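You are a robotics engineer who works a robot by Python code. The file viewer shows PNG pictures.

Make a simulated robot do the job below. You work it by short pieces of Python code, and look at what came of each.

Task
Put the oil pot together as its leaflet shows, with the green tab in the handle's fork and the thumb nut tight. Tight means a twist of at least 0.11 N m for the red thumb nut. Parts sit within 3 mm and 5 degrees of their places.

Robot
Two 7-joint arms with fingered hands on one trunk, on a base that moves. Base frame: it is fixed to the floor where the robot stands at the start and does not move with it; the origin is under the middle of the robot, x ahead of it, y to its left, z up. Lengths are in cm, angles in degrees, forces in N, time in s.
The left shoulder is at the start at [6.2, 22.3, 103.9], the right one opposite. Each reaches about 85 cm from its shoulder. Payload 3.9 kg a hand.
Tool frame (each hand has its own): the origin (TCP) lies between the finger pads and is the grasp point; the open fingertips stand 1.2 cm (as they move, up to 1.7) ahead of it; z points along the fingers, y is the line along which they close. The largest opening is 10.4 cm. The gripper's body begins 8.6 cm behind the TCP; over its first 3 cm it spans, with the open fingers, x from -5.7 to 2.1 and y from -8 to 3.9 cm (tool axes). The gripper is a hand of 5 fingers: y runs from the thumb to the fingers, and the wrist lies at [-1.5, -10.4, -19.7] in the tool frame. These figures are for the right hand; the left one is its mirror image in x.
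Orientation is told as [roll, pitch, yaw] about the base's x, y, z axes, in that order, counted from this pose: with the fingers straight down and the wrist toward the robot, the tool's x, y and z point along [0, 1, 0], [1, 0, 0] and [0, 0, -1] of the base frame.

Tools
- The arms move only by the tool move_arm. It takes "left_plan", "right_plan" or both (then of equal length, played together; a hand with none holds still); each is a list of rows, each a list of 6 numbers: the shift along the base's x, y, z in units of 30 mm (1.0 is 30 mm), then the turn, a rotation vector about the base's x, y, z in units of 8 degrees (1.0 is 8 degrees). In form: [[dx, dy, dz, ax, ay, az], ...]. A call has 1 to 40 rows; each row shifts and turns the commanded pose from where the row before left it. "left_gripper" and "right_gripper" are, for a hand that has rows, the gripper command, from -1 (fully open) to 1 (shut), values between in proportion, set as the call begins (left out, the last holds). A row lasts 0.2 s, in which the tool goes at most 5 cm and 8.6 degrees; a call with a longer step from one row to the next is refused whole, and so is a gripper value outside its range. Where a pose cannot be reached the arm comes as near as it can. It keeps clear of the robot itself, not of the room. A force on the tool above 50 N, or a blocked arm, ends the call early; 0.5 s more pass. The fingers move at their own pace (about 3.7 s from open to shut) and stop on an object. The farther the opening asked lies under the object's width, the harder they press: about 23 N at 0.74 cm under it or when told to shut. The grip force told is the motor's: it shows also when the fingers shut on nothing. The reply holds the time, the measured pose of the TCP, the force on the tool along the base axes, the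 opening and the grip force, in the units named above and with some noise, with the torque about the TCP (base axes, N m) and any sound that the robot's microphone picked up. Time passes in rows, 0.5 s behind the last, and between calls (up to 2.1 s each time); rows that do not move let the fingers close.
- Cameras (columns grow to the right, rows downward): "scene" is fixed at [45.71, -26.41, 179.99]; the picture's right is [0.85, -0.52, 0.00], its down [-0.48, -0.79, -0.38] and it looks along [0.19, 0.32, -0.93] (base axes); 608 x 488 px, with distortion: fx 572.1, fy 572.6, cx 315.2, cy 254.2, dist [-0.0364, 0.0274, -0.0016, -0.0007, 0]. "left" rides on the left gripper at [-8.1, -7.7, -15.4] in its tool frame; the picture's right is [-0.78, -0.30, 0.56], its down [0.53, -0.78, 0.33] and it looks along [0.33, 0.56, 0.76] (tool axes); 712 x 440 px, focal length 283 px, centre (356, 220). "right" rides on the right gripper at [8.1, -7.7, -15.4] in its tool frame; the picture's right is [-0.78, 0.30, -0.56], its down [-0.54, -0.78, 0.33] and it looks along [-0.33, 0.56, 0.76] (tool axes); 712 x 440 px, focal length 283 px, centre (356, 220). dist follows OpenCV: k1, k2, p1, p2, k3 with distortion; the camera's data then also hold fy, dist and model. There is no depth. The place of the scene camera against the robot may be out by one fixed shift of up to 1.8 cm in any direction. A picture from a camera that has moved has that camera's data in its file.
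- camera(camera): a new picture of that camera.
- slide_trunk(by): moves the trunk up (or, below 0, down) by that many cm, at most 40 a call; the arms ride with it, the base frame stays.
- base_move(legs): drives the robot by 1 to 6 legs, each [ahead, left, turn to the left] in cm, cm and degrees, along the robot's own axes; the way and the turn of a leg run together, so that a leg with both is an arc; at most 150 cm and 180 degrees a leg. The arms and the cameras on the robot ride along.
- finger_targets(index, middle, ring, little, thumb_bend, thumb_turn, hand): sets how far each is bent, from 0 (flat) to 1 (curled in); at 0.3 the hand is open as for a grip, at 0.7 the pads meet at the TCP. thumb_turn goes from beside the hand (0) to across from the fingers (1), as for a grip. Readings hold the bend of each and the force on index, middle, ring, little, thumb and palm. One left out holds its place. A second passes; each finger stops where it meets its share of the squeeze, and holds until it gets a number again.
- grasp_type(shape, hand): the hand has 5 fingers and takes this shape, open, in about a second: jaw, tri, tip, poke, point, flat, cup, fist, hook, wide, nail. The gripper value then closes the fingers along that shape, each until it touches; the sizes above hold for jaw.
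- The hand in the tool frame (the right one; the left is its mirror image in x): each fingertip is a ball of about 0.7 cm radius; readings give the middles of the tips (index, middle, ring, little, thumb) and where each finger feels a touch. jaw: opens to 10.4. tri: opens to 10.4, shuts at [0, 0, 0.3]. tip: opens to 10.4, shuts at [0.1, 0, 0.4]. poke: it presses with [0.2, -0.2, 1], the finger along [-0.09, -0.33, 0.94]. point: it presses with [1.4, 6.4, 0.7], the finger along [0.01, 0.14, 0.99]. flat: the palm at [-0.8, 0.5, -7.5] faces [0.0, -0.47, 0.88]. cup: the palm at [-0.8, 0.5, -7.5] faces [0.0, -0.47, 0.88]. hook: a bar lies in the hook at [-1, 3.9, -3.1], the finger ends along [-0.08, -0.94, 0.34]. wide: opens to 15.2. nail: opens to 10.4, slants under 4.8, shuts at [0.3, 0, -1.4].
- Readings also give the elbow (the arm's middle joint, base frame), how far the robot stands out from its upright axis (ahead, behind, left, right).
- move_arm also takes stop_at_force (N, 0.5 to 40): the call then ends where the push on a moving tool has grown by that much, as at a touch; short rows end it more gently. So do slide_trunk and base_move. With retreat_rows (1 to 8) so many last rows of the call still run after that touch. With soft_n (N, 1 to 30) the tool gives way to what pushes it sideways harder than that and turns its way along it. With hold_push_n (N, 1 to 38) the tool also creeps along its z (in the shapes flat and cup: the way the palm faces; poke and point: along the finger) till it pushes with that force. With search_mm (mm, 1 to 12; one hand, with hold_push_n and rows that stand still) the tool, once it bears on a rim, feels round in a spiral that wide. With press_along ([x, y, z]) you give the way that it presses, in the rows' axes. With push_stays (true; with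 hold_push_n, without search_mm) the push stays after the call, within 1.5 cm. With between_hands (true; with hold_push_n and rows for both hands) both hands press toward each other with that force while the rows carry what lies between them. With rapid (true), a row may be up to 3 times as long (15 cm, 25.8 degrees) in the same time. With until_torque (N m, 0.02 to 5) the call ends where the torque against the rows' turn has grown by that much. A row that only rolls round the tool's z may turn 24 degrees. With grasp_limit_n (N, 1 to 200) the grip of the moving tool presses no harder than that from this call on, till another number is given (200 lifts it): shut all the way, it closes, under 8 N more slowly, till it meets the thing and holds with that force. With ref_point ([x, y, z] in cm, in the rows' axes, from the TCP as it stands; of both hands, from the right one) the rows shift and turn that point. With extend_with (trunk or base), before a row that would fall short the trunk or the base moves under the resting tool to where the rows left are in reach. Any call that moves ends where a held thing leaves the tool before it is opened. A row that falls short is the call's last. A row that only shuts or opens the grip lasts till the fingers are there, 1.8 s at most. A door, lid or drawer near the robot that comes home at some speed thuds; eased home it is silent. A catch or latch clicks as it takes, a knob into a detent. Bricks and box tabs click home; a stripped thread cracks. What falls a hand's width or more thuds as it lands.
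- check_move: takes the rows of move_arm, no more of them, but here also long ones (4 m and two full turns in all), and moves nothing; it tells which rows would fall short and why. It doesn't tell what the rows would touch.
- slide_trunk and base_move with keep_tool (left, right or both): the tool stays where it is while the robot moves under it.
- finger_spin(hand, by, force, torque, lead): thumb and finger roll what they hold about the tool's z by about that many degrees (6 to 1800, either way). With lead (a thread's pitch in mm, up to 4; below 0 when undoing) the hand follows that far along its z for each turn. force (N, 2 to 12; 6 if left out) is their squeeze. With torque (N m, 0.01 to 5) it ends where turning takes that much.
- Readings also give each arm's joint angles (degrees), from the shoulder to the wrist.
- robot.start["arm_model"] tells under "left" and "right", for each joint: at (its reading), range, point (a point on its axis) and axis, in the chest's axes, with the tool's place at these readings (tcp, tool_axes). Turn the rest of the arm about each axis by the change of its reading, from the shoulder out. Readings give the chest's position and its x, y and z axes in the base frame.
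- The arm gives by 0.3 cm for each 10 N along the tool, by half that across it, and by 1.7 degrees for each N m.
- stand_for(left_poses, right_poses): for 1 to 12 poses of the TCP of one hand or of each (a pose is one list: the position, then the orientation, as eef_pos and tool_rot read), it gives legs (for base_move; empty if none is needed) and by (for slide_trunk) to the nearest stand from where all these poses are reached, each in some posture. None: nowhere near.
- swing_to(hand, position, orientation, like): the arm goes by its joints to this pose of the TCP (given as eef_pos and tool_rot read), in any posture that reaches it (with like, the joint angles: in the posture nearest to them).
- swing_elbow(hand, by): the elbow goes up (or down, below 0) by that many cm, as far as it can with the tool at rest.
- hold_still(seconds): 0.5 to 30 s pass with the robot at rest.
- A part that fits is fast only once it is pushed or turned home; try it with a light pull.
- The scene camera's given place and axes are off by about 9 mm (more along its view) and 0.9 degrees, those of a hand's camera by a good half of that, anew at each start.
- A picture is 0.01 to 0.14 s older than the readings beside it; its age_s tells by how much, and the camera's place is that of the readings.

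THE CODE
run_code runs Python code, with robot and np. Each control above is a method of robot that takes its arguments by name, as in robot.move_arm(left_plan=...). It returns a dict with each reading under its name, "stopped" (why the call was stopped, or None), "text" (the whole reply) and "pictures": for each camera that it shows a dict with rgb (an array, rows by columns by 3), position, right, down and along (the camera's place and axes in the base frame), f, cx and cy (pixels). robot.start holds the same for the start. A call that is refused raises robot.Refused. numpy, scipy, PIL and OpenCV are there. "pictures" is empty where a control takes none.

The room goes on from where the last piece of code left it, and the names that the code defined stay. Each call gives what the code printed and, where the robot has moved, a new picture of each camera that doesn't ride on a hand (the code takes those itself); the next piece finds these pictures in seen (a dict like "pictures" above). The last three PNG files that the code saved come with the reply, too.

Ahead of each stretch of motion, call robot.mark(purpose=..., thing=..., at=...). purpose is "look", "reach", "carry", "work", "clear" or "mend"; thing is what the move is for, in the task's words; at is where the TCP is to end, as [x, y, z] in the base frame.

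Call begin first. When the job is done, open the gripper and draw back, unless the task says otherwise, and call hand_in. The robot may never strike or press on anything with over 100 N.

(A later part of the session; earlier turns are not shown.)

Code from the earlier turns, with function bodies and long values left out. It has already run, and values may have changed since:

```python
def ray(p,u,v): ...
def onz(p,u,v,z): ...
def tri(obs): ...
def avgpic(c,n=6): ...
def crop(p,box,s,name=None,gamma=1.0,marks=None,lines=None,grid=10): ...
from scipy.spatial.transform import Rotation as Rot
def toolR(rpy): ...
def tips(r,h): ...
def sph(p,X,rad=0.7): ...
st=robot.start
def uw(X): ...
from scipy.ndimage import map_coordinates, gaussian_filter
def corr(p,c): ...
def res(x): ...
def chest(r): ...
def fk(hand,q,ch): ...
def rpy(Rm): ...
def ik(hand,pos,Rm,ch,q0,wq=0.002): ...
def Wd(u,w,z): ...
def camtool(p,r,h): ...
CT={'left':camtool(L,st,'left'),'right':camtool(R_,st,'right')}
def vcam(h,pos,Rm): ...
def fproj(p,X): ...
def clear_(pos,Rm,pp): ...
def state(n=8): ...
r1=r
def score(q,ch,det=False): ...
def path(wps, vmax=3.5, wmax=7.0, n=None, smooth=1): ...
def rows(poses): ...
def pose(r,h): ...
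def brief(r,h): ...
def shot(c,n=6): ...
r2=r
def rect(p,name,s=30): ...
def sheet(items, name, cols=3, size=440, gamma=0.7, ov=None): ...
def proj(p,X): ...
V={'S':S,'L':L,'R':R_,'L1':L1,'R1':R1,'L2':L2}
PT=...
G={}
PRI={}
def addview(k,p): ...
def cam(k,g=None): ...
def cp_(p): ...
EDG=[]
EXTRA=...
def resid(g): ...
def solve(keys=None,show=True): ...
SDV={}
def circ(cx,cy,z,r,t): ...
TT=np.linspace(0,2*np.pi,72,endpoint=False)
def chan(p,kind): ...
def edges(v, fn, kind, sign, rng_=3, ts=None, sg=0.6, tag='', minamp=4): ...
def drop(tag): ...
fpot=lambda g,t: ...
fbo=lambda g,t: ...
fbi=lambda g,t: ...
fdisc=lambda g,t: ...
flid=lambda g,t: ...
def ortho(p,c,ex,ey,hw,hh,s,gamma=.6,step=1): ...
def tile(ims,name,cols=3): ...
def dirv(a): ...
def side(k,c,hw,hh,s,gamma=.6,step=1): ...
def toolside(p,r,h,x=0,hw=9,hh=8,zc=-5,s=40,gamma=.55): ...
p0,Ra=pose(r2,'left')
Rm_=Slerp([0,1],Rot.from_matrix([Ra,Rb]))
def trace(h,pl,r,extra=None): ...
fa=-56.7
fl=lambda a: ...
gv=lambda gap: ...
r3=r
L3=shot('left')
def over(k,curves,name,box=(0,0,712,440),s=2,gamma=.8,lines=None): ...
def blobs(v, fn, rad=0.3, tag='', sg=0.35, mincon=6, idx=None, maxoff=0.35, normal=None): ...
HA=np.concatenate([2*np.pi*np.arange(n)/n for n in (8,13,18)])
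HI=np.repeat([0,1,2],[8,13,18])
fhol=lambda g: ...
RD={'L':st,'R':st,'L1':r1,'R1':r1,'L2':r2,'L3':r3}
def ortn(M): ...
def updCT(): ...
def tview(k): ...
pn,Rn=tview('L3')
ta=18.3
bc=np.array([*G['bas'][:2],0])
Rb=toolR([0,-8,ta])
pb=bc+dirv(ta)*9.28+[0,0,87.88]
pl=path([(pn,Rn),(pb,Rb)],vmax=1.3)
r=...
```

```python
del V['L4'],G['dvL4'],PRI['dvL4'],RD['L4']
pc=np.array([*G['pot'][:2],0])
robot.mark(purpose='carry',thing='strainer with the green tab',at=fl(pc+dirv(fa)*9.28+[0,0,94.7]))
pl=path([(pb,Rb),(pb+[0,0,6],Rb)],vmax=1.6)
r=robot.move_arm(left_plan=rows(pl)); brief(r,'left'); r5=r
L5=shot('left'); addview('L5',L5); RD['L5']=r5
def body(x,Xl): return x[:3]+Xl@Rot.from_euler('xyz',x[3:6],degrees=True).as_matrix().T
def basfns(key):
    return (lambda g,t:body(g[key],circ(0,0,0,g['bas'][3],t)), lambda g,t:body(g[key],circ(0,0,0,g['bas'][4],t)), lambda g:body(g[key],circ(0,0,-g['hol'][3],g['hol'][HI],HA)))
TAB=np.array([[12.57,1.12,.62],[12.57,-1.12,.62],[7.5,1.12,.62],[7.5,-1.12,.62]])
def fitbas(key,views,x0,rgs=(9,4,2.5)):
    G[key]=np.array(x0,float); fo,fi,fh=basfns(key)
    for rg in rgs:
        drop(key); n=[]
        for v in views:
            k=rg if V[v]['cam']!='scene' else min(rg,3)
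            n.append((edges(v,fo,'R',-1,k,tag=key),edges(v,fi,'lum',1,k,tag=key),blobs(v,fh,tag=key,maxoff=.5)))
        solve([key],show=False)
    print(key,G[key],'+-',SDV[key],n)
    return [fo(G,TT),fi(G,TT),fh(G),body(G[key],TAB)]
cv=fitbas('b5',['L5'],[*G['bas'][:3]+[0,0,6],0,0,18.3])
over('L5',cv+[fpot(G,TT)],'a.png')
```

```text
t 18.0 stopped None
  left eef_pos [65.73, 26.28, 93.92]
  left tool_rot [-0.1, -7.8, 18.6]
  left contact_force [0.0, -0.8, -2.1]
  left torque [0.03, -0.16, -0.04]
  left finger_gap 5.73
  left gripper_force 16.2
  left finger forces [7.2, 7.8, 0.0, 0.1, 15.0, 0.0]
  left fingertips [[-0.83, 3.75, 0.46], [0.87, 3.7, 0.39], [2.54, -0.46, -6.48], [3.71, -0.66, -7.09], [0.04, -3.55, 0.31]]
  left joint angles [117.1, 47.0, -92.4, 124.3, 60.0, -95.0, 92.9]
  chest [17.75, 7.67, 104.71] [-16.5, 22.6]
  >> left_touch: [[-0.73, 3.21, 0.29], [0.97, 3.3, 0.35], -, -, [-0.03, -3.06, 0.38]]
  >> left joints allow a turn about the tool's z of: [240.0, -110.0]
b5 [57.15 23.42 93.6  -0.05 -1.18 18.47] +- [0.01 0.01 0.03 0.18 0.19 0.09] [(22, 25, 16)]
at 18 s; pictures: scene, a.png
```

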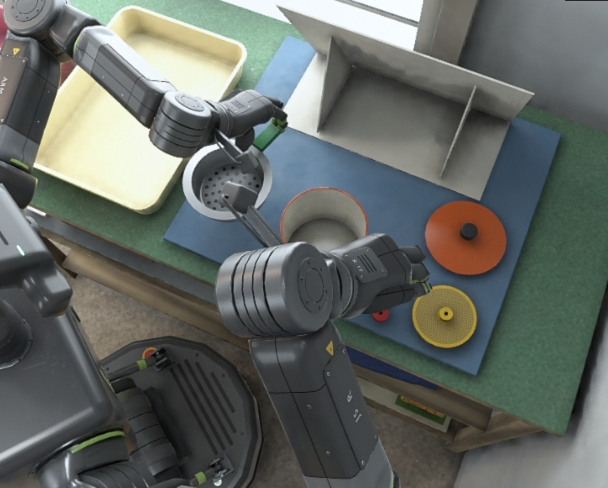

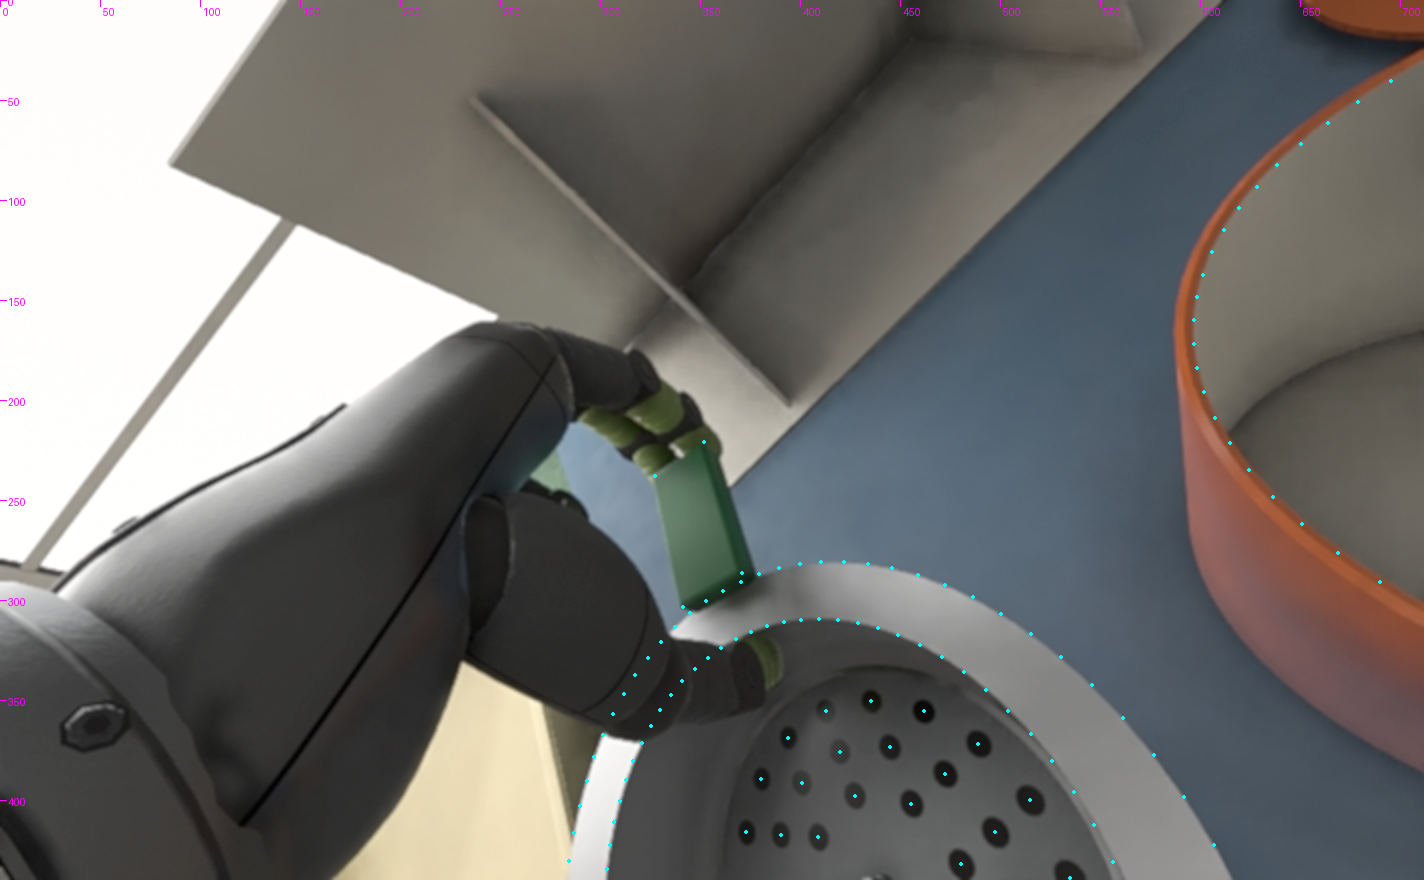

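```python
def Tm(x): return np.array(x[:3],float),Rot.from_euler('xyz',x[3:6],degrees=True).as_matrix()
def hand_for(objpose,obj_now,tool_now):
    dR=objpose[1]@obj_now[1].T; return objpose[0]+dR@(tool_now[0]-obj_now[0]),dR@tool_now[1]
ob=Tm(G['b5']); tn=tview('L5'); print(tn[0],rpy(tn[1]))
opl=path([ob,Tm([57.8,22.2,99.3,0,0,12]),Tm([61.3,15.7,101.8,0,0,-20]),Tm([*G['pot'][:2],100.2,0,0,fa])],vmax=2.2,wmax=6)
pl=[hand_for(o,ob,tn) for o in opl]
for o in opl: print(o[0],round(np.linalg.norm(o[0][:2]-G['pot'][:2])-13.5,1),round(o[0][2]-4.8-94.45,1))
ck=robot.check_move(left_plan=rows(pl))['text']; print(ck)
if 'every row is in reach' in ck:
    r=robot.move_arm(left_plan=rows(pl)); brief(r,'left'); r6=r; cmdL=pl[-1]; print(cmdL[0],rpy(cmdL[1]))
    for c,k in (('left','L6'),('right','R6'),('scene','S6')):
        addview(k,shot(c))
        if c!='scene': RD[k]=r
    G['b6']=np.array([*G['pot'][:2],100.2,0,0,fa]); fo,fi,fh=basfns('b6'); cv=[fo(G,TT),fi(G,TT),fh(G),body(G['b6'],TAB),fpot(G,TT),fdisc(G,TT),flid(G,TT),G['Pnut'],G['Phub']]
    over('L6',cv,'a.png'); over('R6',cv,'b.png',box=(0,80,356,320),s=4)
```

```text
[65.86 26.26 93.85] [-0.1  -7.78 18.64]
[57.15 23.42 93.6 ] 5.2 -5.7
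[57.18 23.36 94.31] 5.1 -4.9
[57.27 23.19 95.71] 4.9 -3.5
[57.46 22.84 97.6 ] 4.5 -1.7
[57.74 22.31 99.12] 3.9 -0.1
[58.1  21.64 99.88] 3.2 0.6
[ 58.62  20.69 100.52] 2.1 1.3
[ 59.23  19.55 101.05] 0.8 1.8
[ 59.91  18.29 101.45] -0.6 2.2
[ 60.61  16.99 101.71] -2.1 2.5
[ 61.28  15.73 101.8 ] -3.5 2.5
[ 61.93  14.52 101.78] -4.9 2.5
[ 62.59  13.26 101.71] -6.3 2.5
[ 63.27  11.98 101.57] -7.8 2.3
[ 63.96  10.66 101.35] -9.3 2.1
[ 64.67   9.31 101.03] -10.8 1.8
[ 65.29   8.13 100.66] -12.1 1.4
[ 65.71   7.33 100.36] -13.0 1.1
[ 65.92   6.92 100.2 ] -13.5 1.0
every row is in reach
left fingertips at the last pose, as now bent (base frame): [[72.1, -4.4, 100.3], [73.5, -3.5, 100.3], [72.1, 1.6, 106.7], [73.0, 2.4, 107.2], [68.8, 2.1, 99.5]]
t 22.9 stopped None
  left eef_pos [70.65, -0.66, 100.25]
  left tool_rot [0.1, -6.8, -56.7]
  left contact_force [0.2, -0.3, -1.2]
  left torque [-0.14, -0.08, -0.01]
  left finger_gap 5.62
  left gripper_force 16.0
  left finger forces [7.4, 7.6, 0.0, 0.0, 15.2, 0.0]
  left fingertips [[-0.95, 3.68, 0.4], [0.87, 3.7, 0.39], [2.55, -0.38, -6.45], [3.71, -0.66, -7.09], [0.04, -3.55, 0.31]]
  left joint angles [110.6, 16.2, -77.8, 83.8, 88.4, -63.1, 13.8]
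  chest [17.64, 7.56, 104.88] [-16.5, 22.6]
  >> left_touch: [[-0.9, 3.19, 0.28], [0.97, 3.23, 0.3], -, -, [0.05, -3.22, 0.39]]
  >> left joints allow a turn about the tool's z of: [80.0, -100.0]
[ 70.9   -0.78 100.26] [ -0.04  -6.6  -56.54]
at 23 s; pictures: scene, a.png, b.png
```

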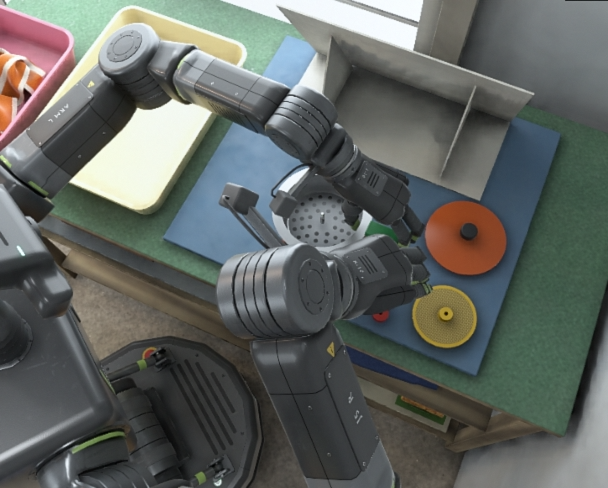

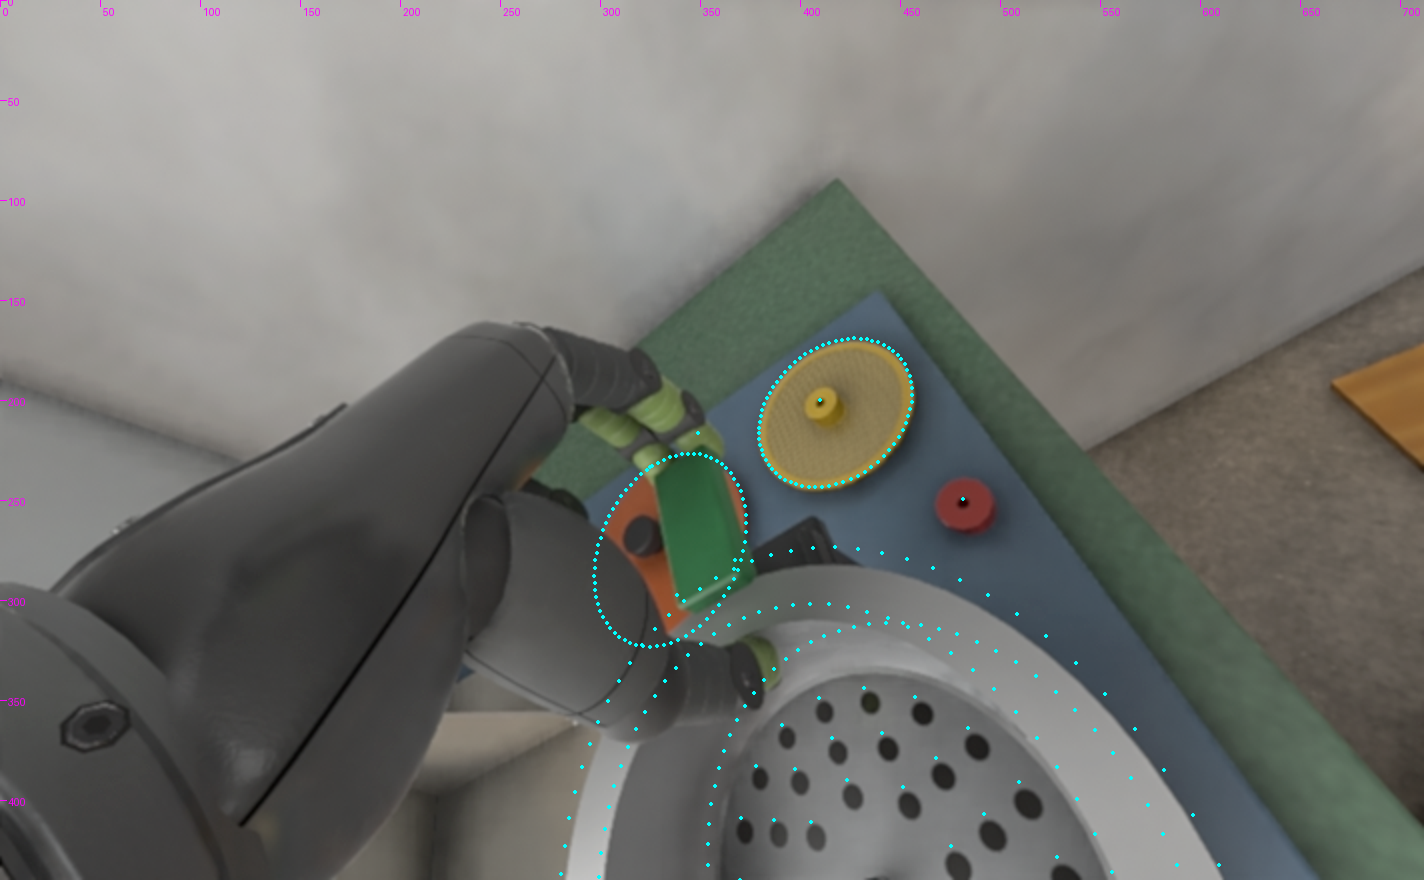

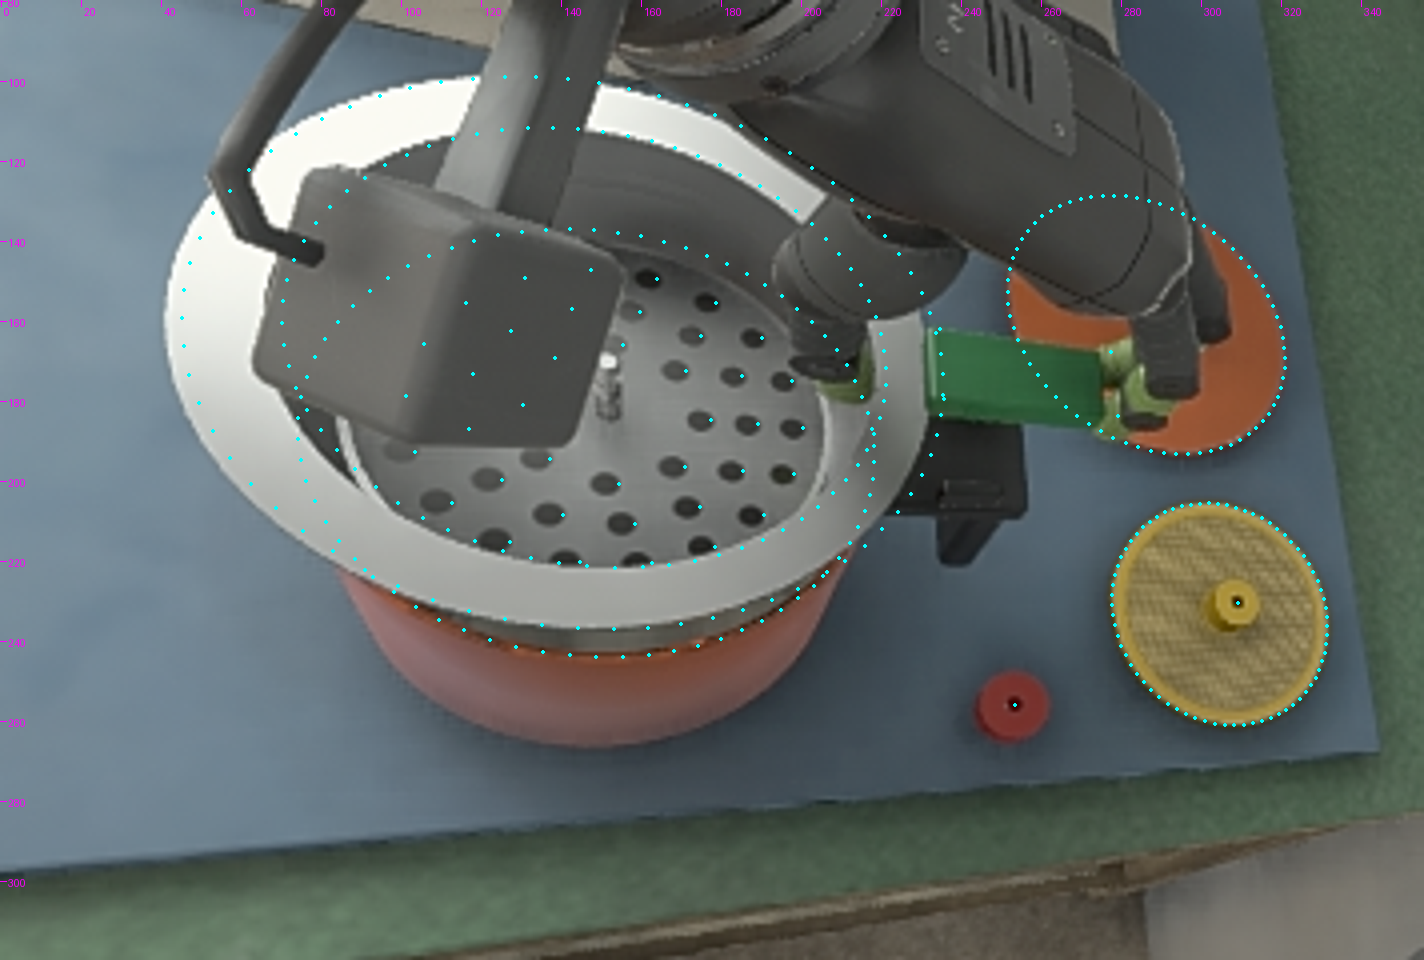

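```python
def dark(v,X,rad=4):
    u,w=proj(cam(v),X)[0]; im=chan(V[v],'R')
    for it in range(4):
        a,b=np.meshgrid(np.arange(-rad,rad+.01,.25),np.arange(-rad,rad+.01,.25)); I=map_coordinates(im,[w+b,u+a],order=1); m=np.hypot(a,b)<rad
        D=np.percentile(I[m],75)-I; ww=np.maximum(D-.35*D[m].max(),0)*m; u+=(ww*a).sum()/ww.sum(); w+=(ww*b).sum()/ww.sum()
    return (v,u,w)
for v in ('L6','R6'):
    PT['nut'].append(dark(v,G['Pnut'],5));PT['hub'].append(dark(v,G['Phub'],4))
solve(['dvL6','dvR6'],show=False)
for v in ('L6','R6'): edges(v,fdisc,'R',-1,2.5,tag='init')
edges('R6',flid,'red',-1,1.5,tag='init')
EXTRA.append(lambda g:list((cam('R6',g)['position']-cam('R1',g)['position'])/.03))
PT['matFR'].append(('L6',439.5,145))
cv=fitbas('b6',['L6','R6','S6'],[*(G['pot'][:2]-.4*dirv(fa)[:2]),100.1,0,-.3,fa],rgs=(5,3,2))
solve(show=['Cscene','Cleft','Cright','pot','b6','Pnut','Phub','Pknob','dvL6','dvR6','bas'])
cv=fitbas('b6',['L6','R6','S6'],G['b6'],rgs=(2,))
over('R6',cv+[body(G['b6'],np.array([[0,0,z] for z in (-4.4,-3,-2,-1,0)]))],'b.png',box=(30,90,310,260),s=5)
for z in np.arange(-1.6,-.4,.2): print(round(z,1),proj(cam('R6'),body(G['b6'],np.array([[0,0,z]]))))
c=np.array([*G['pot'][:2],0])+dirv(fa)*9.5
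tile([ortho(V[k],c+[0,0,95.42],dirv(fa),dirv(fa+90),3.5,3,60,.5) for k in ('S','R1','R','L','L2')]+[crop(V['R6'],(140,160,166,190),12,None,1,grid=5)],'a.png')
```

```text
b6 [ 65.75   7.21 100.1   -0.31  -0.51 -57.52] +- [0.01 0.01 0.01 0.1  0.11 0.07] [(25, 13, 17), (61, 53, 21), (34, 43, 29)]
rms 0.6200711971876507
Cscene [-0.88  0.41  1.9  -0.09 -0.32  0.8 ] +- [0.15 0.15 0.15 0.09 0.09 0.1 ]
Cleft [ 0.18  0.11  0.73  0.14 -0.17  0.14] +- [0.06 0.06 0.09 0.1  0.07 0.1 ]
Cright [ 0.14 -0.02 -0.11 -0.24 -0.19 -0.09] +- [0.08 0.07 0.1  0.1  0.09 0.11]
Pnut [67.99 -7.88 84.32] +- [0.07 0.06 0.12]
Phub [ 76.92 -14.08  85.56] +- [0.08 0.08 0.12]
Pknob [89.09 -4.24 86.48] +- [0.09 0.08 0.12]
pot [66.    6.93 94.32  6.76] +- [0.06 0.05 0.1  0.01]
bas [57.02 23.36 87.64  7.65  6.15] +- [0.07 0.06 0.11 0.02 0.01]
dvL6 [-0.   -0.03 -0.    0.    0.   -0.03] +- [0.04 0.05 0.04 0.05 0.05 0.06]
dvR6 [-0.   -0.01 -0.03 -0.01  0.02 -0.01] +- [0.04 0.03 0.05 0.06 0.05 0.05]
b6 [ 65.82   7.23 100.03  -0.27  -0.59 -57.52] +- [0.06 0.05 0.09 0.13 0.13 0.13]
b6 [ 65.82   7.24 100.03  -0.26  -0.64 -57.52] +- [0.01 0.01 0.01 0.09 0.1  0.07] [(24, 12, 17), (60, 51, 21), (38, 44, 29)]
-1.6 [[151.38 171.23]]
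-1.4 [[151.35 170.35]]
-1.2 [[151.32 169.45]]
-1.0 [[151.29 168.55]]
-0.8 [[151.26 167.63]]
-0.6 [[151.23 166.71]]
-0.4 [[151.2  165.78]]
at 23 s; pictures: b.png, a.png
```

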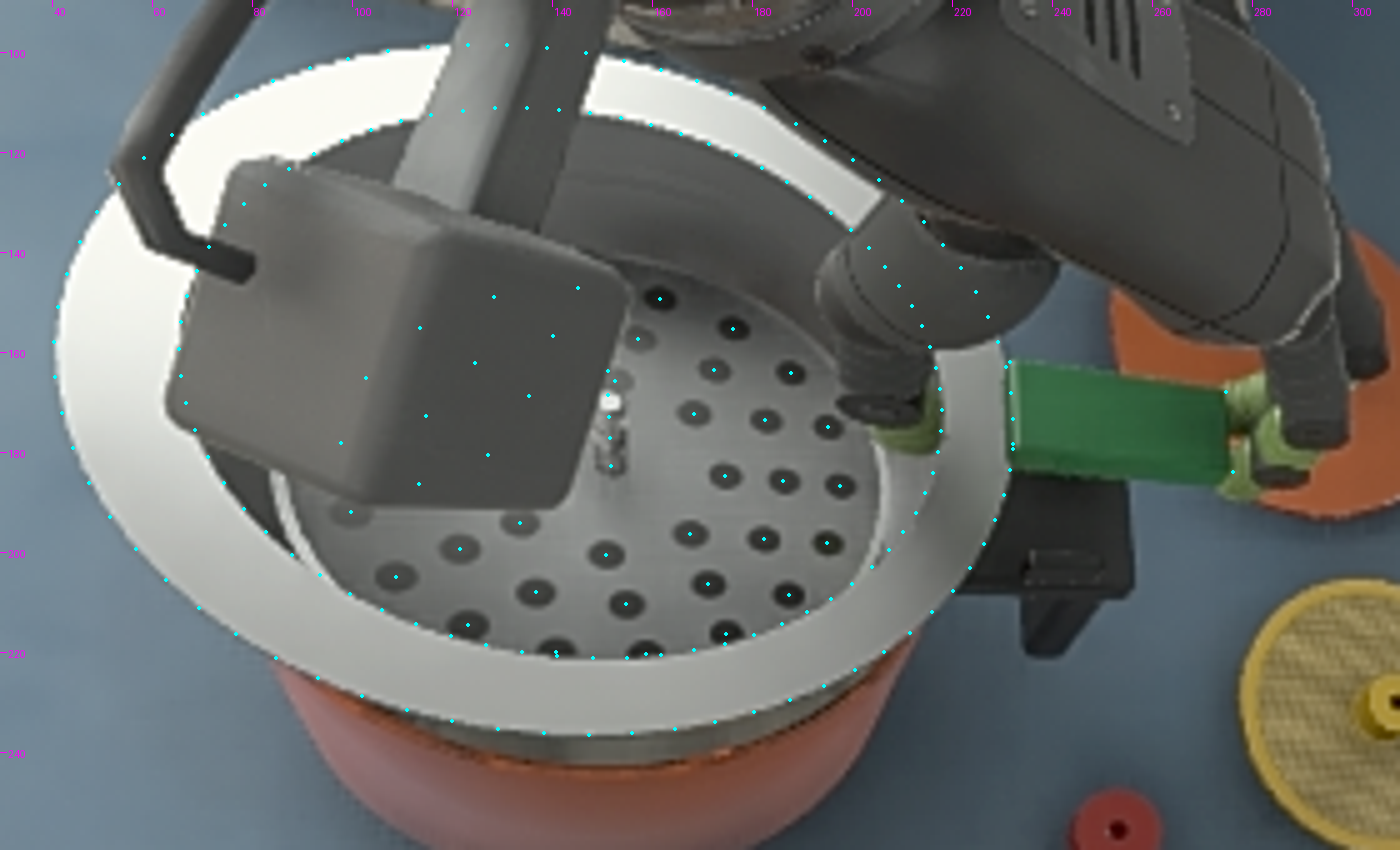

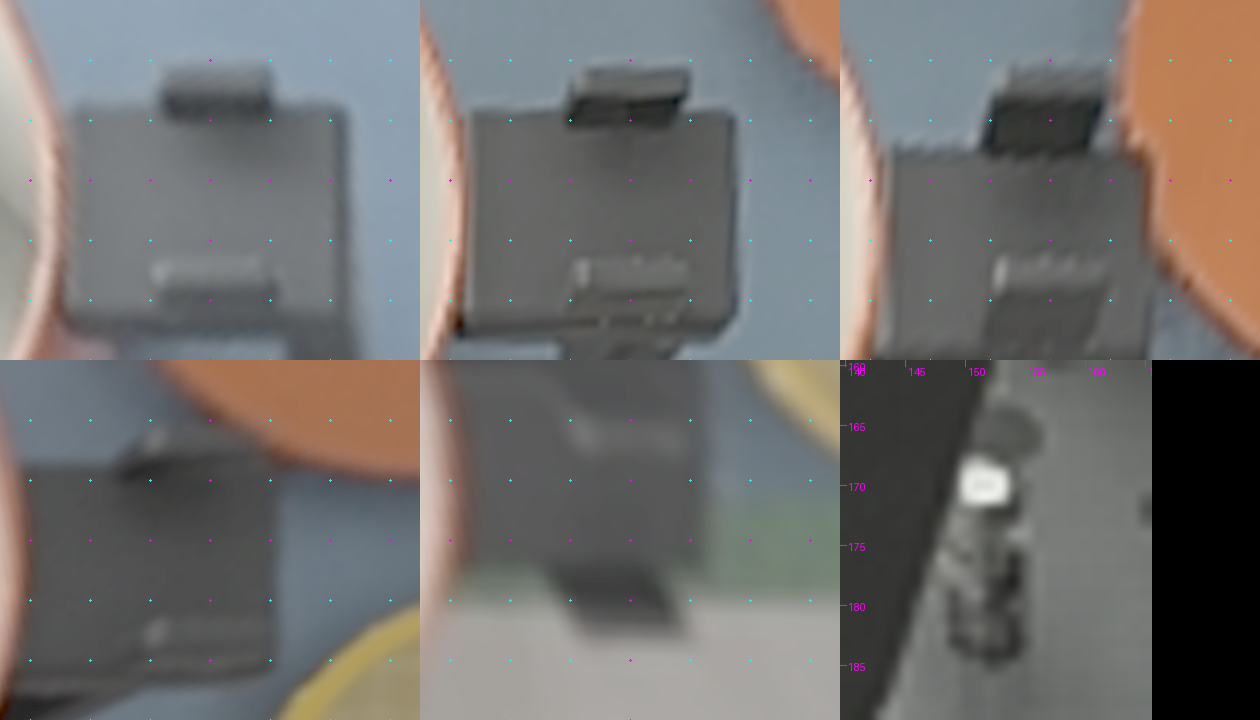

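```python
fa=-56.3
ob=Tm(G['b6']); tn=tview('L6')
zs=[99.7,99.3,98.8,98.3,97.8,97.3,96.8,96.3,95.9,95.55,95.25,95.0,94.8,94.65,94.5,94.4,94.3]
tg=np.array([*G['pot'][:2],0,0,0,fa]); opl=[ob]
for i,z in enumerate(zs):
    x=G['b6']+(tg-G['b6'])*min(1,(i+1)/2); x[2]=z; opl.append(Tm(x))
pl=[hand_for(o,ob,tn) for o in opl]
r=robot.move_arm(left_plan=rows(pl),stop_at_force=3.5); brief(r,'left'); r7=r
for c,k in (('left','L7'),('right','R7'),('scene','S7')):
    addview(k,shot(c))
    if c!='scene':
        RD[k]=r; PT['nut'].append(dark(k,G['Pnut'],5));PT['hub'].append(dark(k,G['Phub'],4))
EXTRA.append(lambda g:list((cam('R7',g)['position']-cam('R1',g)['position'])/.03))
solve(['dvL7','dvR7'],show=False)
cv=fitbas('b7',['L7','R7','S7'],[*G['pot'][:2],G['b6'][2]+r['left_eef_pos'][2]-r6['left_eef_pos'][2],0,0,fa],rgs=(5,3,2))
over('R7',cv,'b.png',box=(30,90,310,260),s=5); over('L7',cv,'a.png',box=(260,170,600,440),s=4,gamma=.6)
```

```text
t 26.9 stopped stopped in row 17 (left hand): the force on the tool changed by as much as was asked; the commanded pose now lies on the row's line, as far along as the tool got
  left eef_pos [70.99, -0.97, 94.68]
  left tool_rot [0.2, -6.1, -55.8]
  left contact_force [-1.2, 0.4, -0.8]
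  left torque [-0.05, -0.04, -0.06]
  left finger_gap 5.61
  left gripper_force 15.7
  left finger forces [6.8, 7.3, 0.0, 0.0, 15.3, 0.0]
  left fingertips [[-0.95, 3.68, 0.4], [0.87, 3.7, 0.39], [2.55, -0.38, -6.45], [3.71, -0.66, -7.09], [0.02, -3.73, 0.29]]
  left joint angles [107.0, 16.4, -81.8, 86.0, 83.9, -58.7, 16.6]
  chest [17.75, 7.51, 104.67] [-16.5, 22.6]
  >> left_touch: [[-0.85, 3.28, 0.31], [0.92, 3.18, 0.25], -, -, [0.02, -3.15, 0.28]]
  >> left joints allow a turn about the tool's z of: [80.0, -100.0]
  >> stopped in row 17 (left hand): the force on the tool changed by as much as was asked; the commanded pose now lies on the row's line, as far along as the tool got
b7 [ 66.01   6.81  94.7   -0.04   0.07 -56.42] +- [0.01 0.01 0.02 0.11 0.11 0.08] [(26, 14, 17), (58, 57, 14), (29, 36, 17)]
at 27 s; pictures: scene, b.png, a.png
```

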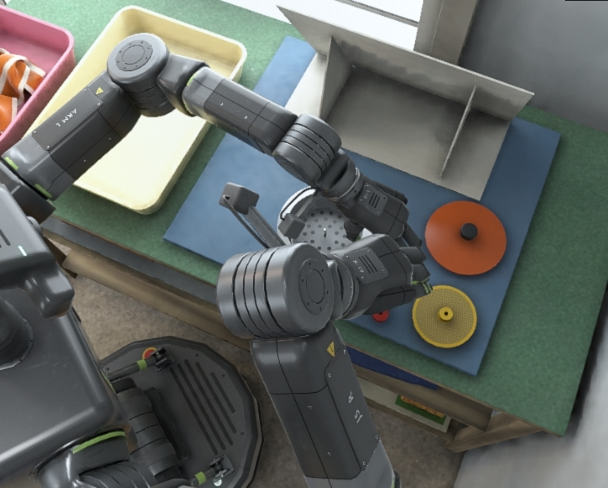

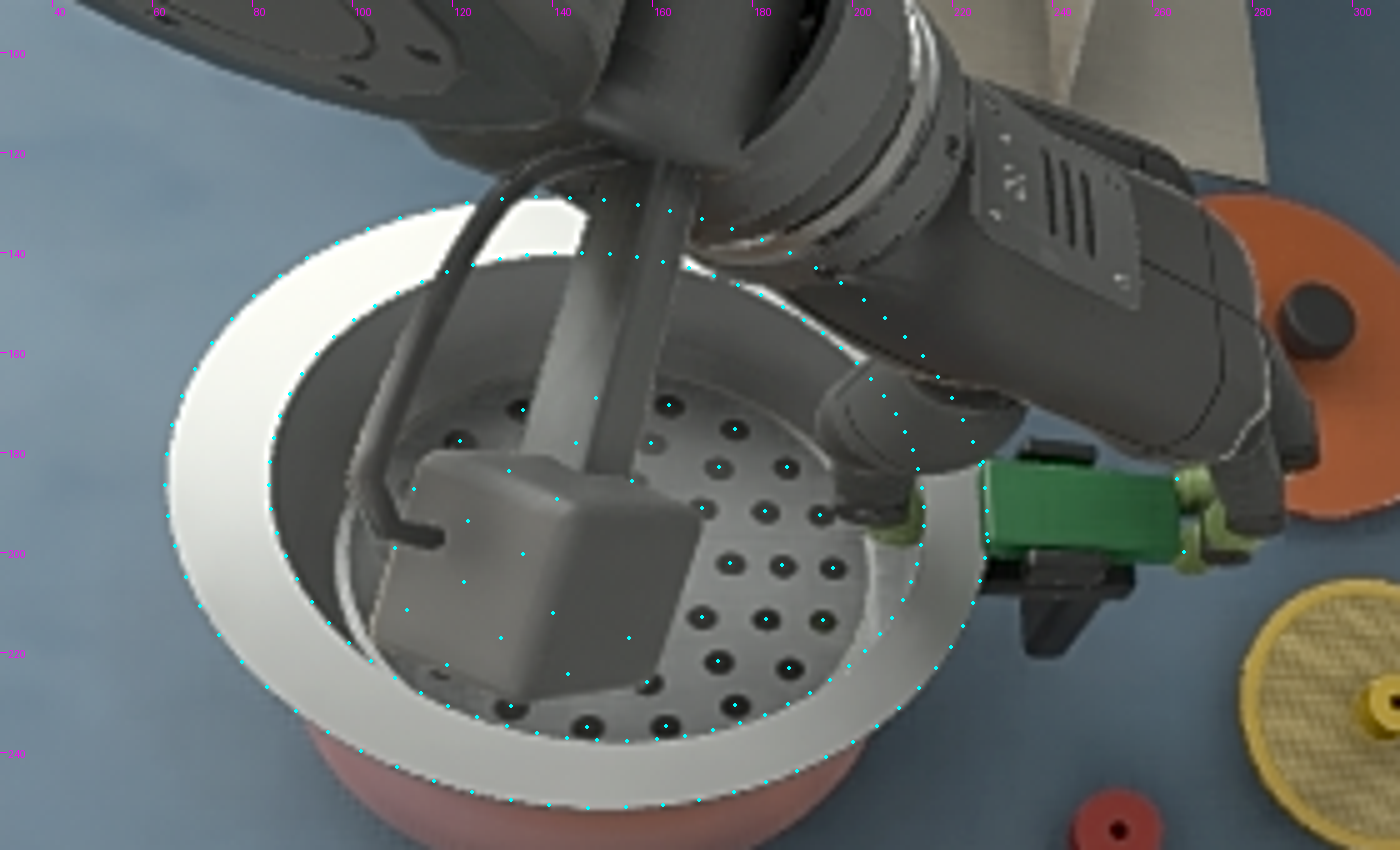

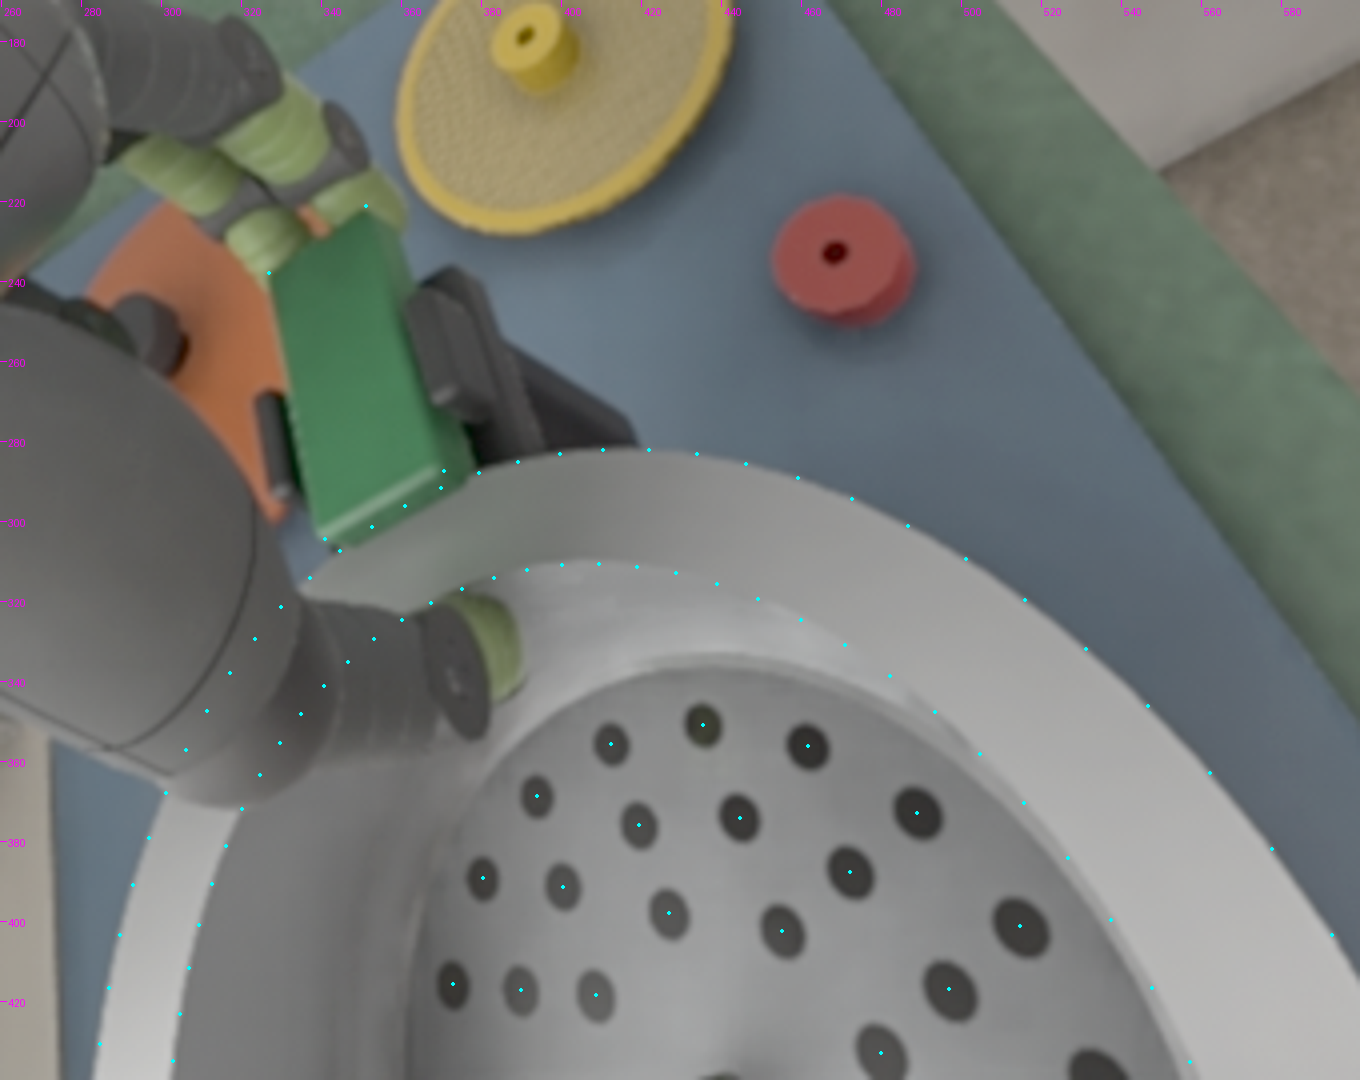

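```python
bc=np.array([*G['b7'][:2],0]); stud=bc+[0,0,94.7-1.25]
for ang,yaw,pit,rr,z in [(100,-55,-30,15,100),(100,-60,-30,15,101),(105,-55,-25,15,101),(95,-60,-30,14,100)]:
    Rk=toolR([0,pit,yaw]); pk=bc+dirv(ang)*rr+[0,0,z]-Rk@[0,4.9,.4]; vc=vcam('left',pk,Rk)
    qq,e=ik('left',pk,Rk,chest(r7),np.array(r7['left_joint angles'])); pp=fk('left',qq,chest(r7))[2]
    print(pk,'cam',vc['position'],proj(vc,stud),qq.round(0),round(e,2),'elbow',pp[3],'wrist',pp[5],clear_(pk,Rk,pp))
print('tub',tri([(cam('S'),147,211),(cam('L'),450,440)]), tri([(cam('S'),246,52),(cam('L2'),88,45)]))
Rk=toolR([0,-30,-55]); pk=bc+dirv(100)*15+[0,0,100]-Rk@[0,4.9,.4]
tn=tview('L7')
plL=path([tn,(tn[0]+[0,0,4],tn[1]),(np.array([66.5,10,103.5]),toolR([0,-14,-55])),(np.array([62.5,21,102]),toolR([0,-23,-55])),(pk,Rk)],vmax=2.8)
for p_,R__ in plL:
    th=p_+R__@[0,-5,.3]; print(p_,'thumb r',round(np.linalg.norm((th-bc)[:2]),1),'z',round(th[2],1))
print(robot.check_move(left_plan=rows(plL))['text'])
hub=G['Phub'].copy()
for yaw in (0,20,40,60):
    for nm,X in (('disc',hub),('nut',G['Pnut']),('stud',stud),('lid',G['Pknob'])):
        qq,e=ik('right',X,toolR([0,0,yaw]),chest(r7),np.array(r7['right_joint angles'])); print(yaw,nm,qq.round(0),round(e,2))
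```

```text
[60.86 25.23 97.9 ] cam [ 46.08  32.33 107.43] [[425.04 169.62]] [ 97.  79. -75. 125. 111. -34. -15.] 0.0 elbow [ 29.31  61.68 104.11] wrist [ 51.25  41.57 109.76] (np.float64(12.49324331860492), np.float64(31.46895621842792), np.float64(-1.276794919243116))
[61.19 25.43 98.9 ] cam [ 47.09  33.8  108.43] [[420.24 180.04]] [ 93.  77. -69. 120. 120. -40. -25.] 0.0 elbow [ 30.4   61.39 103.63] wrist [ 53.04  42.55 110.76] (np.float64(12.156609787799265), np.float64(30.22069291686266), np.float64(-0.27679491924311606))
[59.49 25.08 99.29] cam [ 45.22  31.46 110.04] [[413.86 170.73]] [102.  78. -73. 126. 108. -43.  -8.] 0.0 elbow [ 30.1   61.46 104.83] wrist [ 50.51  40.52 112.75] (np.float64(13.626842819517337), np.float64(32.67510784269329), np.float64(0.5747225044337085))
[62.57 24.61 97.9 ] cam [ 48.47  32.97 107.43] [[423.4  174.51]] [ 90.  74. -67. 119. 117. -39. -25.] 0.0 elbow [ 31.96  60.88 102.92] wrist [ 54.42  41.73 109.76] (np.float64(11.547016295471286), np.float64(29.539503196544004), np.float64(-1.276794919243116))
tub (array([42.23, 29.84, 86.18]), [0.56, 0.56]) (array([74.94, 49.42, 88.07]), [0.38, 0.38])
[71.02 -0.82 94.72] thumb r 4.2 z 93.9
[71.02 -0.82 95.57] thumb r 4.2 z 94.8
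[71.02 -0.82 97.21] thumb r 4.2 z 96.4
[71.01 -0.79 98.96] thumb r 4.2 z 98.1
[ 70.57   0.23 100.43] thumb r 3.1 z 99.5
[ 69.65   2.39 101.72] thumb r 1.0 z 100.6
[ 68.47   5.18 102.72] thumb r 2.4 z 101.5
[ 67.27   8.07 103.35] thumb r 5.4 z 102.0
[ 66.28  10.57 103.5 ] thumb r 8.0 z 102.0
[ 65.37  13.01 103.37] thumb r 10.6 z 101.7
[ 64.47  15.54 103.11] thumb r 13.2 z 101.2
[ 63.59  18.02 102.71] thumb r 15.8 z 100.7
[ 62.76  20.3  102.2 ] thumb r 18.1 z 100.0
[ 62.01  22.28 101.31] thumb r 20.2 z 98.9
[61.42 23.82 99.77] thumb r 21.7 z 97.2
[61.04 24.77 98.53] thumb r 22.7 z 95.8
[60.86 25.23 97.9 ] thumb r 23.1 z 95.1
every row is in reach
left fingertips at the last pose, as now bent (base frame): [[62.1, 21.7, 99.4], [63.6, 22.7, 99.4], [60.9, 29.4, 103.3], [61.6, 30.5, 103.7], [59.1, 27.5, 95.7]]
0 disc [ 93.  47. -77.  97.  57. -74.  52.] 0.0
0 nut [ 91.  46. -79. 117.  52. -84.  70.] 0.0
0 stud [104.  20. -77. 107.  60. -99.  82.] 0.0
0 lid [ 98.  17. -80.  55.  59. -67.  41.] 0.0
20 disc [ 90.  49. -73.  93.  69. -66.  25.] 0.0
20 nut [ 89.  51. -76. 115.  60. -71.  46.] 0.0
20 stud [102.  26. -74. 109.  63. -88.  61.] 0.0
20 lid [ 96.  19. -74.  51.  70. -62.  13.] 0.0
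40 disc [ 86.  47. -66.  86.  82. -66.  -5.] 0.0
40 nut [ 87.  53. -72. 110.  74. -64.  18.] 0.0
40 stud [ 98.  29. -70. 107.  71. -79.  37.] 0.0
40 lid [ 95.  15. -66.  40.  81. -65. -20.] 0.0
60 disc [ 83.  43. -57.  76.  92. -75. -33.] 0.0
60 nut [ 81.  50. -64. 103.  88. -67. -12.] 0.0
60 stud [ 94.  29. -65. 101.  82. -76.  11.] 0.0
60 lid [100.   3. -57.   8.  89. -73. -59.] 0.34
at 27 s; pictures: scene
```

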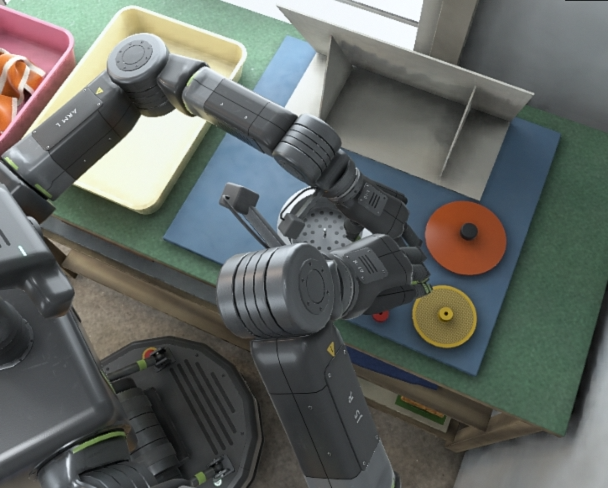

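```python
X,e=tri([(cam('L6'),665,192),(cam('R'),276.5,377.5),(cam('R1'),276,427)]); print('wood corner',X,uw(X),e)
Rk=toolR([0,-20,-50]); pk=bc+dirv(100)*13+[0,0,101]-Rk@[0,4.9,.4]; print(pk,proj(vcam('left',pk,Rk),stud))
plL=path([tn,(tn[0]+[0,0,4],tn[1]),(np.array([66.5,10,102.5]),toolR([0,-12,-53])),(pk,Rk)],vmax=2.8)
trace('left',plL,r7); print(r7['left_elbow'])
Rd=toolR([0,0,15]); pd=np.array([*hub[:2],85.35])
plR=path([pose(r7,'right'),(pd+[-4.5,-0.5,17],toolR([0,0,11])),(pd+[0,0,4.5],Rd)],vmax=2.8)
trace('right',plR,r7)
print(len(plL),len(plR))
crop(V['S7'],(0,0,160,180),6,'a.png',.8,grid=20)
for z in (83,88,93): print(z,uw(onz(cam('S'),72,38,z)),uw(onz(cam('S'),45,72,z)),uw(onz(cam('S'),128,8,z)))
```

```text
wood corner [ 40.2  -59.98  -1.95] [72.21 -0.46 -1.95] [0.24, 0.15, 0.2]
[60.71 23.25 99.7 ] [[423.18 165.5 ]]
[71.02 -0.82 94.72] [  0.  -6. -56.] [107.  17. -82.  86.  84. -59.  16.] 0.0 elbow [ 53.  37. 108.] [15.5  32.09]
[71.02 -0.82 95.57] [  0.  -6. -56.] [107.  16. -81.  85.  85. -59.  16.] 0.0 elbow [ 53.  37. 108.] [15.57 32.17]
[71.02 -0.82 97.2 ] [  0.  -6. -56.] [109.  16. -80.  84.  86. -61.  15.] 0.0 elbow [ 53.  37. 109.] [15.74 32.35]
[71.02 -0.81 98.86] [  0.  -6. -56.] [110.  16. -80.  83.  88. -62.  14.] 0.0 elbow [ 53.  37. 110.] [15.99 32.54]
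[ 70.62   0.16 100.07] [  0.  -7. -55.] [111.  18. -79.  86.  88. -62.  16.] 0.0 elbow [ 52.  38. 110.] [16.02 32.15]
[ 69.73   2.29 101.1 ] [  0.  -8. -55.] [111.  22. -78.  90.  88. -62.  17.] 0.0 elbow [ 52.  41. 110.] [16.17 31.44]
[ 68.58   5.06 101.88] [  0. -10. -54.] [112.  28. -77.  96.  88. -62.  18.] 0.0 elbow [ 51.  44. 110.] [16.86 30.76]
[ 67.37   7.94 102.37] [  0. -11. -53.] [111.  33. -75. 101.  89. -62.  19.] 0.0 elbow [ 49.  46. 110.] [16.72 30.34]
[ 66.33  10.4  102.5 ] [  0. -12. -53.] [111.  39. -74. 106.  89. -62.  19.] 0.0 elbow [ 47.  49. 109.] [16.19 30.21]
[ 65.37  12.63 102.43] [  0. -14. -52.] [110.  44. -73. 110.  90. -61.  19.] 0.0 elbow [ 46.  51. 109.] [15.72 30.33]
[ 64.4   14.86 102.22] [  0. -15. -52.] [109.  49. -72. 114.  91. -59.  18.] 0.0 elbow [ 44.  53. 108.] [15.24 30.7 ]
[ 63.43  17.11 101.84] [  0. -16. -51.] [108.  54. -71. 117.  91. -58.  17.] 0.0 elbow [ 42.  55. 107.] [14.74 31.37]
[ 62.43  19.36 101.27] [  0. -18. -51.] [106.  60. -70. 121.  93. -56.  15.] 0.0 elbow [ 39.  57. 106.] [14.24 32.37]
[ 61.58  21.3  100.58] [  0. -19. -50.] [104.  65. -70. 123.  94. -54.  12.] 0.0 elbow [ 37.  59. 106.] [13.81 32.84]
[ 61.    22.6  100.02] [  0. -20. -50.] [103.  68. -70. 125.  95. -52.  10.] 0.0 elbow [ 35.  60. 105.] [13.53 32.58]
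[60.71 23.25 99.7 ] [  0. -20. -50.] [102.  70. -70. 125.  96. -51.   9.] 0.0 elbow [ 34.  60. 105.] [13.4  32.45]
[53.23, 37.3, 107.97]
[ 59.75 -10.41 115.98] [0. 0. 0.] [ 126.   41.  -59.  103.   87. -115.   60.] 0.0 elbow [ 45. -35. 116.] 
[ 60.38 -10.68 115.54] [0. 0. 1.] [ 125.   41.  -59.  103.   86. -114.   59.] 0.0 elbow [ 45. -35. 116.] 
[ 61.62 -11.21 114.64] [0. 0. 1.] [ 124.   42.  -60.  103.   85. -112.   56.] 0.0 elbow [ 45. -35. 115.] 
[ 63.4  -11.96 113.22] [0. 0. 3.] [ 121.   43.  -60.  102.   83. -109.   52.] 0.0 elbow [ 45. -36. 114.] 
[ 65.35 -12.74 111.47] [0. 0. 4.] [ 119.   45.  -61.  101.   81. -106.   49.] 0.0 elbow [ 45. -36. 112.] 
[ 67.17 -13.41 109.63] [0. 0. 6.] [ 116.   46.  -62.  100.   79. -102.   45.] 0.0 elbow [ 45. -37. 111.] 
[ 68.83 -13.95 107.71] [0. 0. 7.] [113.  47. -63.  99.  78. -98.  42.] 0.0 elbow [ 45. -37. 110.] 
[ 70.34 -14.33 105.7 ] [0. 0. 9.] [110.  47. -63.  98.  77. -95.  39.] 0.0 elbow [ 45. -37. 109.] 
[ 71.68 -14.55 103.64] [ 0.  0. 10.] [108.  48. -64.  97.  76. -92.  37.] 0.0 elbow [ 45. -38. 108.] 
[ 72.86 -14.58 101.5 ] [ 0.  0. 11.] [105.  48. -65.  97.  74. -88.  35.] 0.0 elbow [ 45. -38. 107.] 
[ 73.93 -14.57  99.24] [ 0.  0. 12.] [103.  48. -66.  96.  73. -85.  34.] 0.0 elbow [ 45. -38. 106.] 
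[ 74.91 -14.53  96.85] [ 0.  0. 13.] [100.  48. -67.  95.  72. -82.  32.] 0.0 elbow [ 45. -38. 105.] 
[ 75.77 -14.44  94.35] [ 0.  0. 14.] [ 98.  48. -68.  95.  70. -79.  31.] 0.0 elbow [ 45. -38. 104.] 
[ 76.4  -14.3   92.13] [ 0.  0. 14.] [ 95.  48. -68.  94.  69. -76.  31.] 0.0 elbow [ 45. -38. 103.] 
[ 76.76 -14.16  90.62] [ 0.  0. 15.] [ 94.  47. -69.  94.  68. -74.  30.] 0.0 elbow [ 45. -38. 102.] 
[ 76.92 -14.08  89.85] [ 0.  0. 15.] [ 93.  47. -69.  94.  67. -73.  30.] 0.0 elbow [ 45. -37. 102.] 
16 16
83 [-37.85  82.23  83.  ] [-38.06  72.31  83.  ] [-31.09  94.25  83.  ]
88 [-33.41  79.11  88.  ] [-33.61  69.72  88.  ] [-27.01  90.5   88.  ]
93 [-28.97  75.99  93.  ] [-29.16  67.12  93.  ] [-22.92  86.74  93.  ]
at 27 s; pictures: a.png
```

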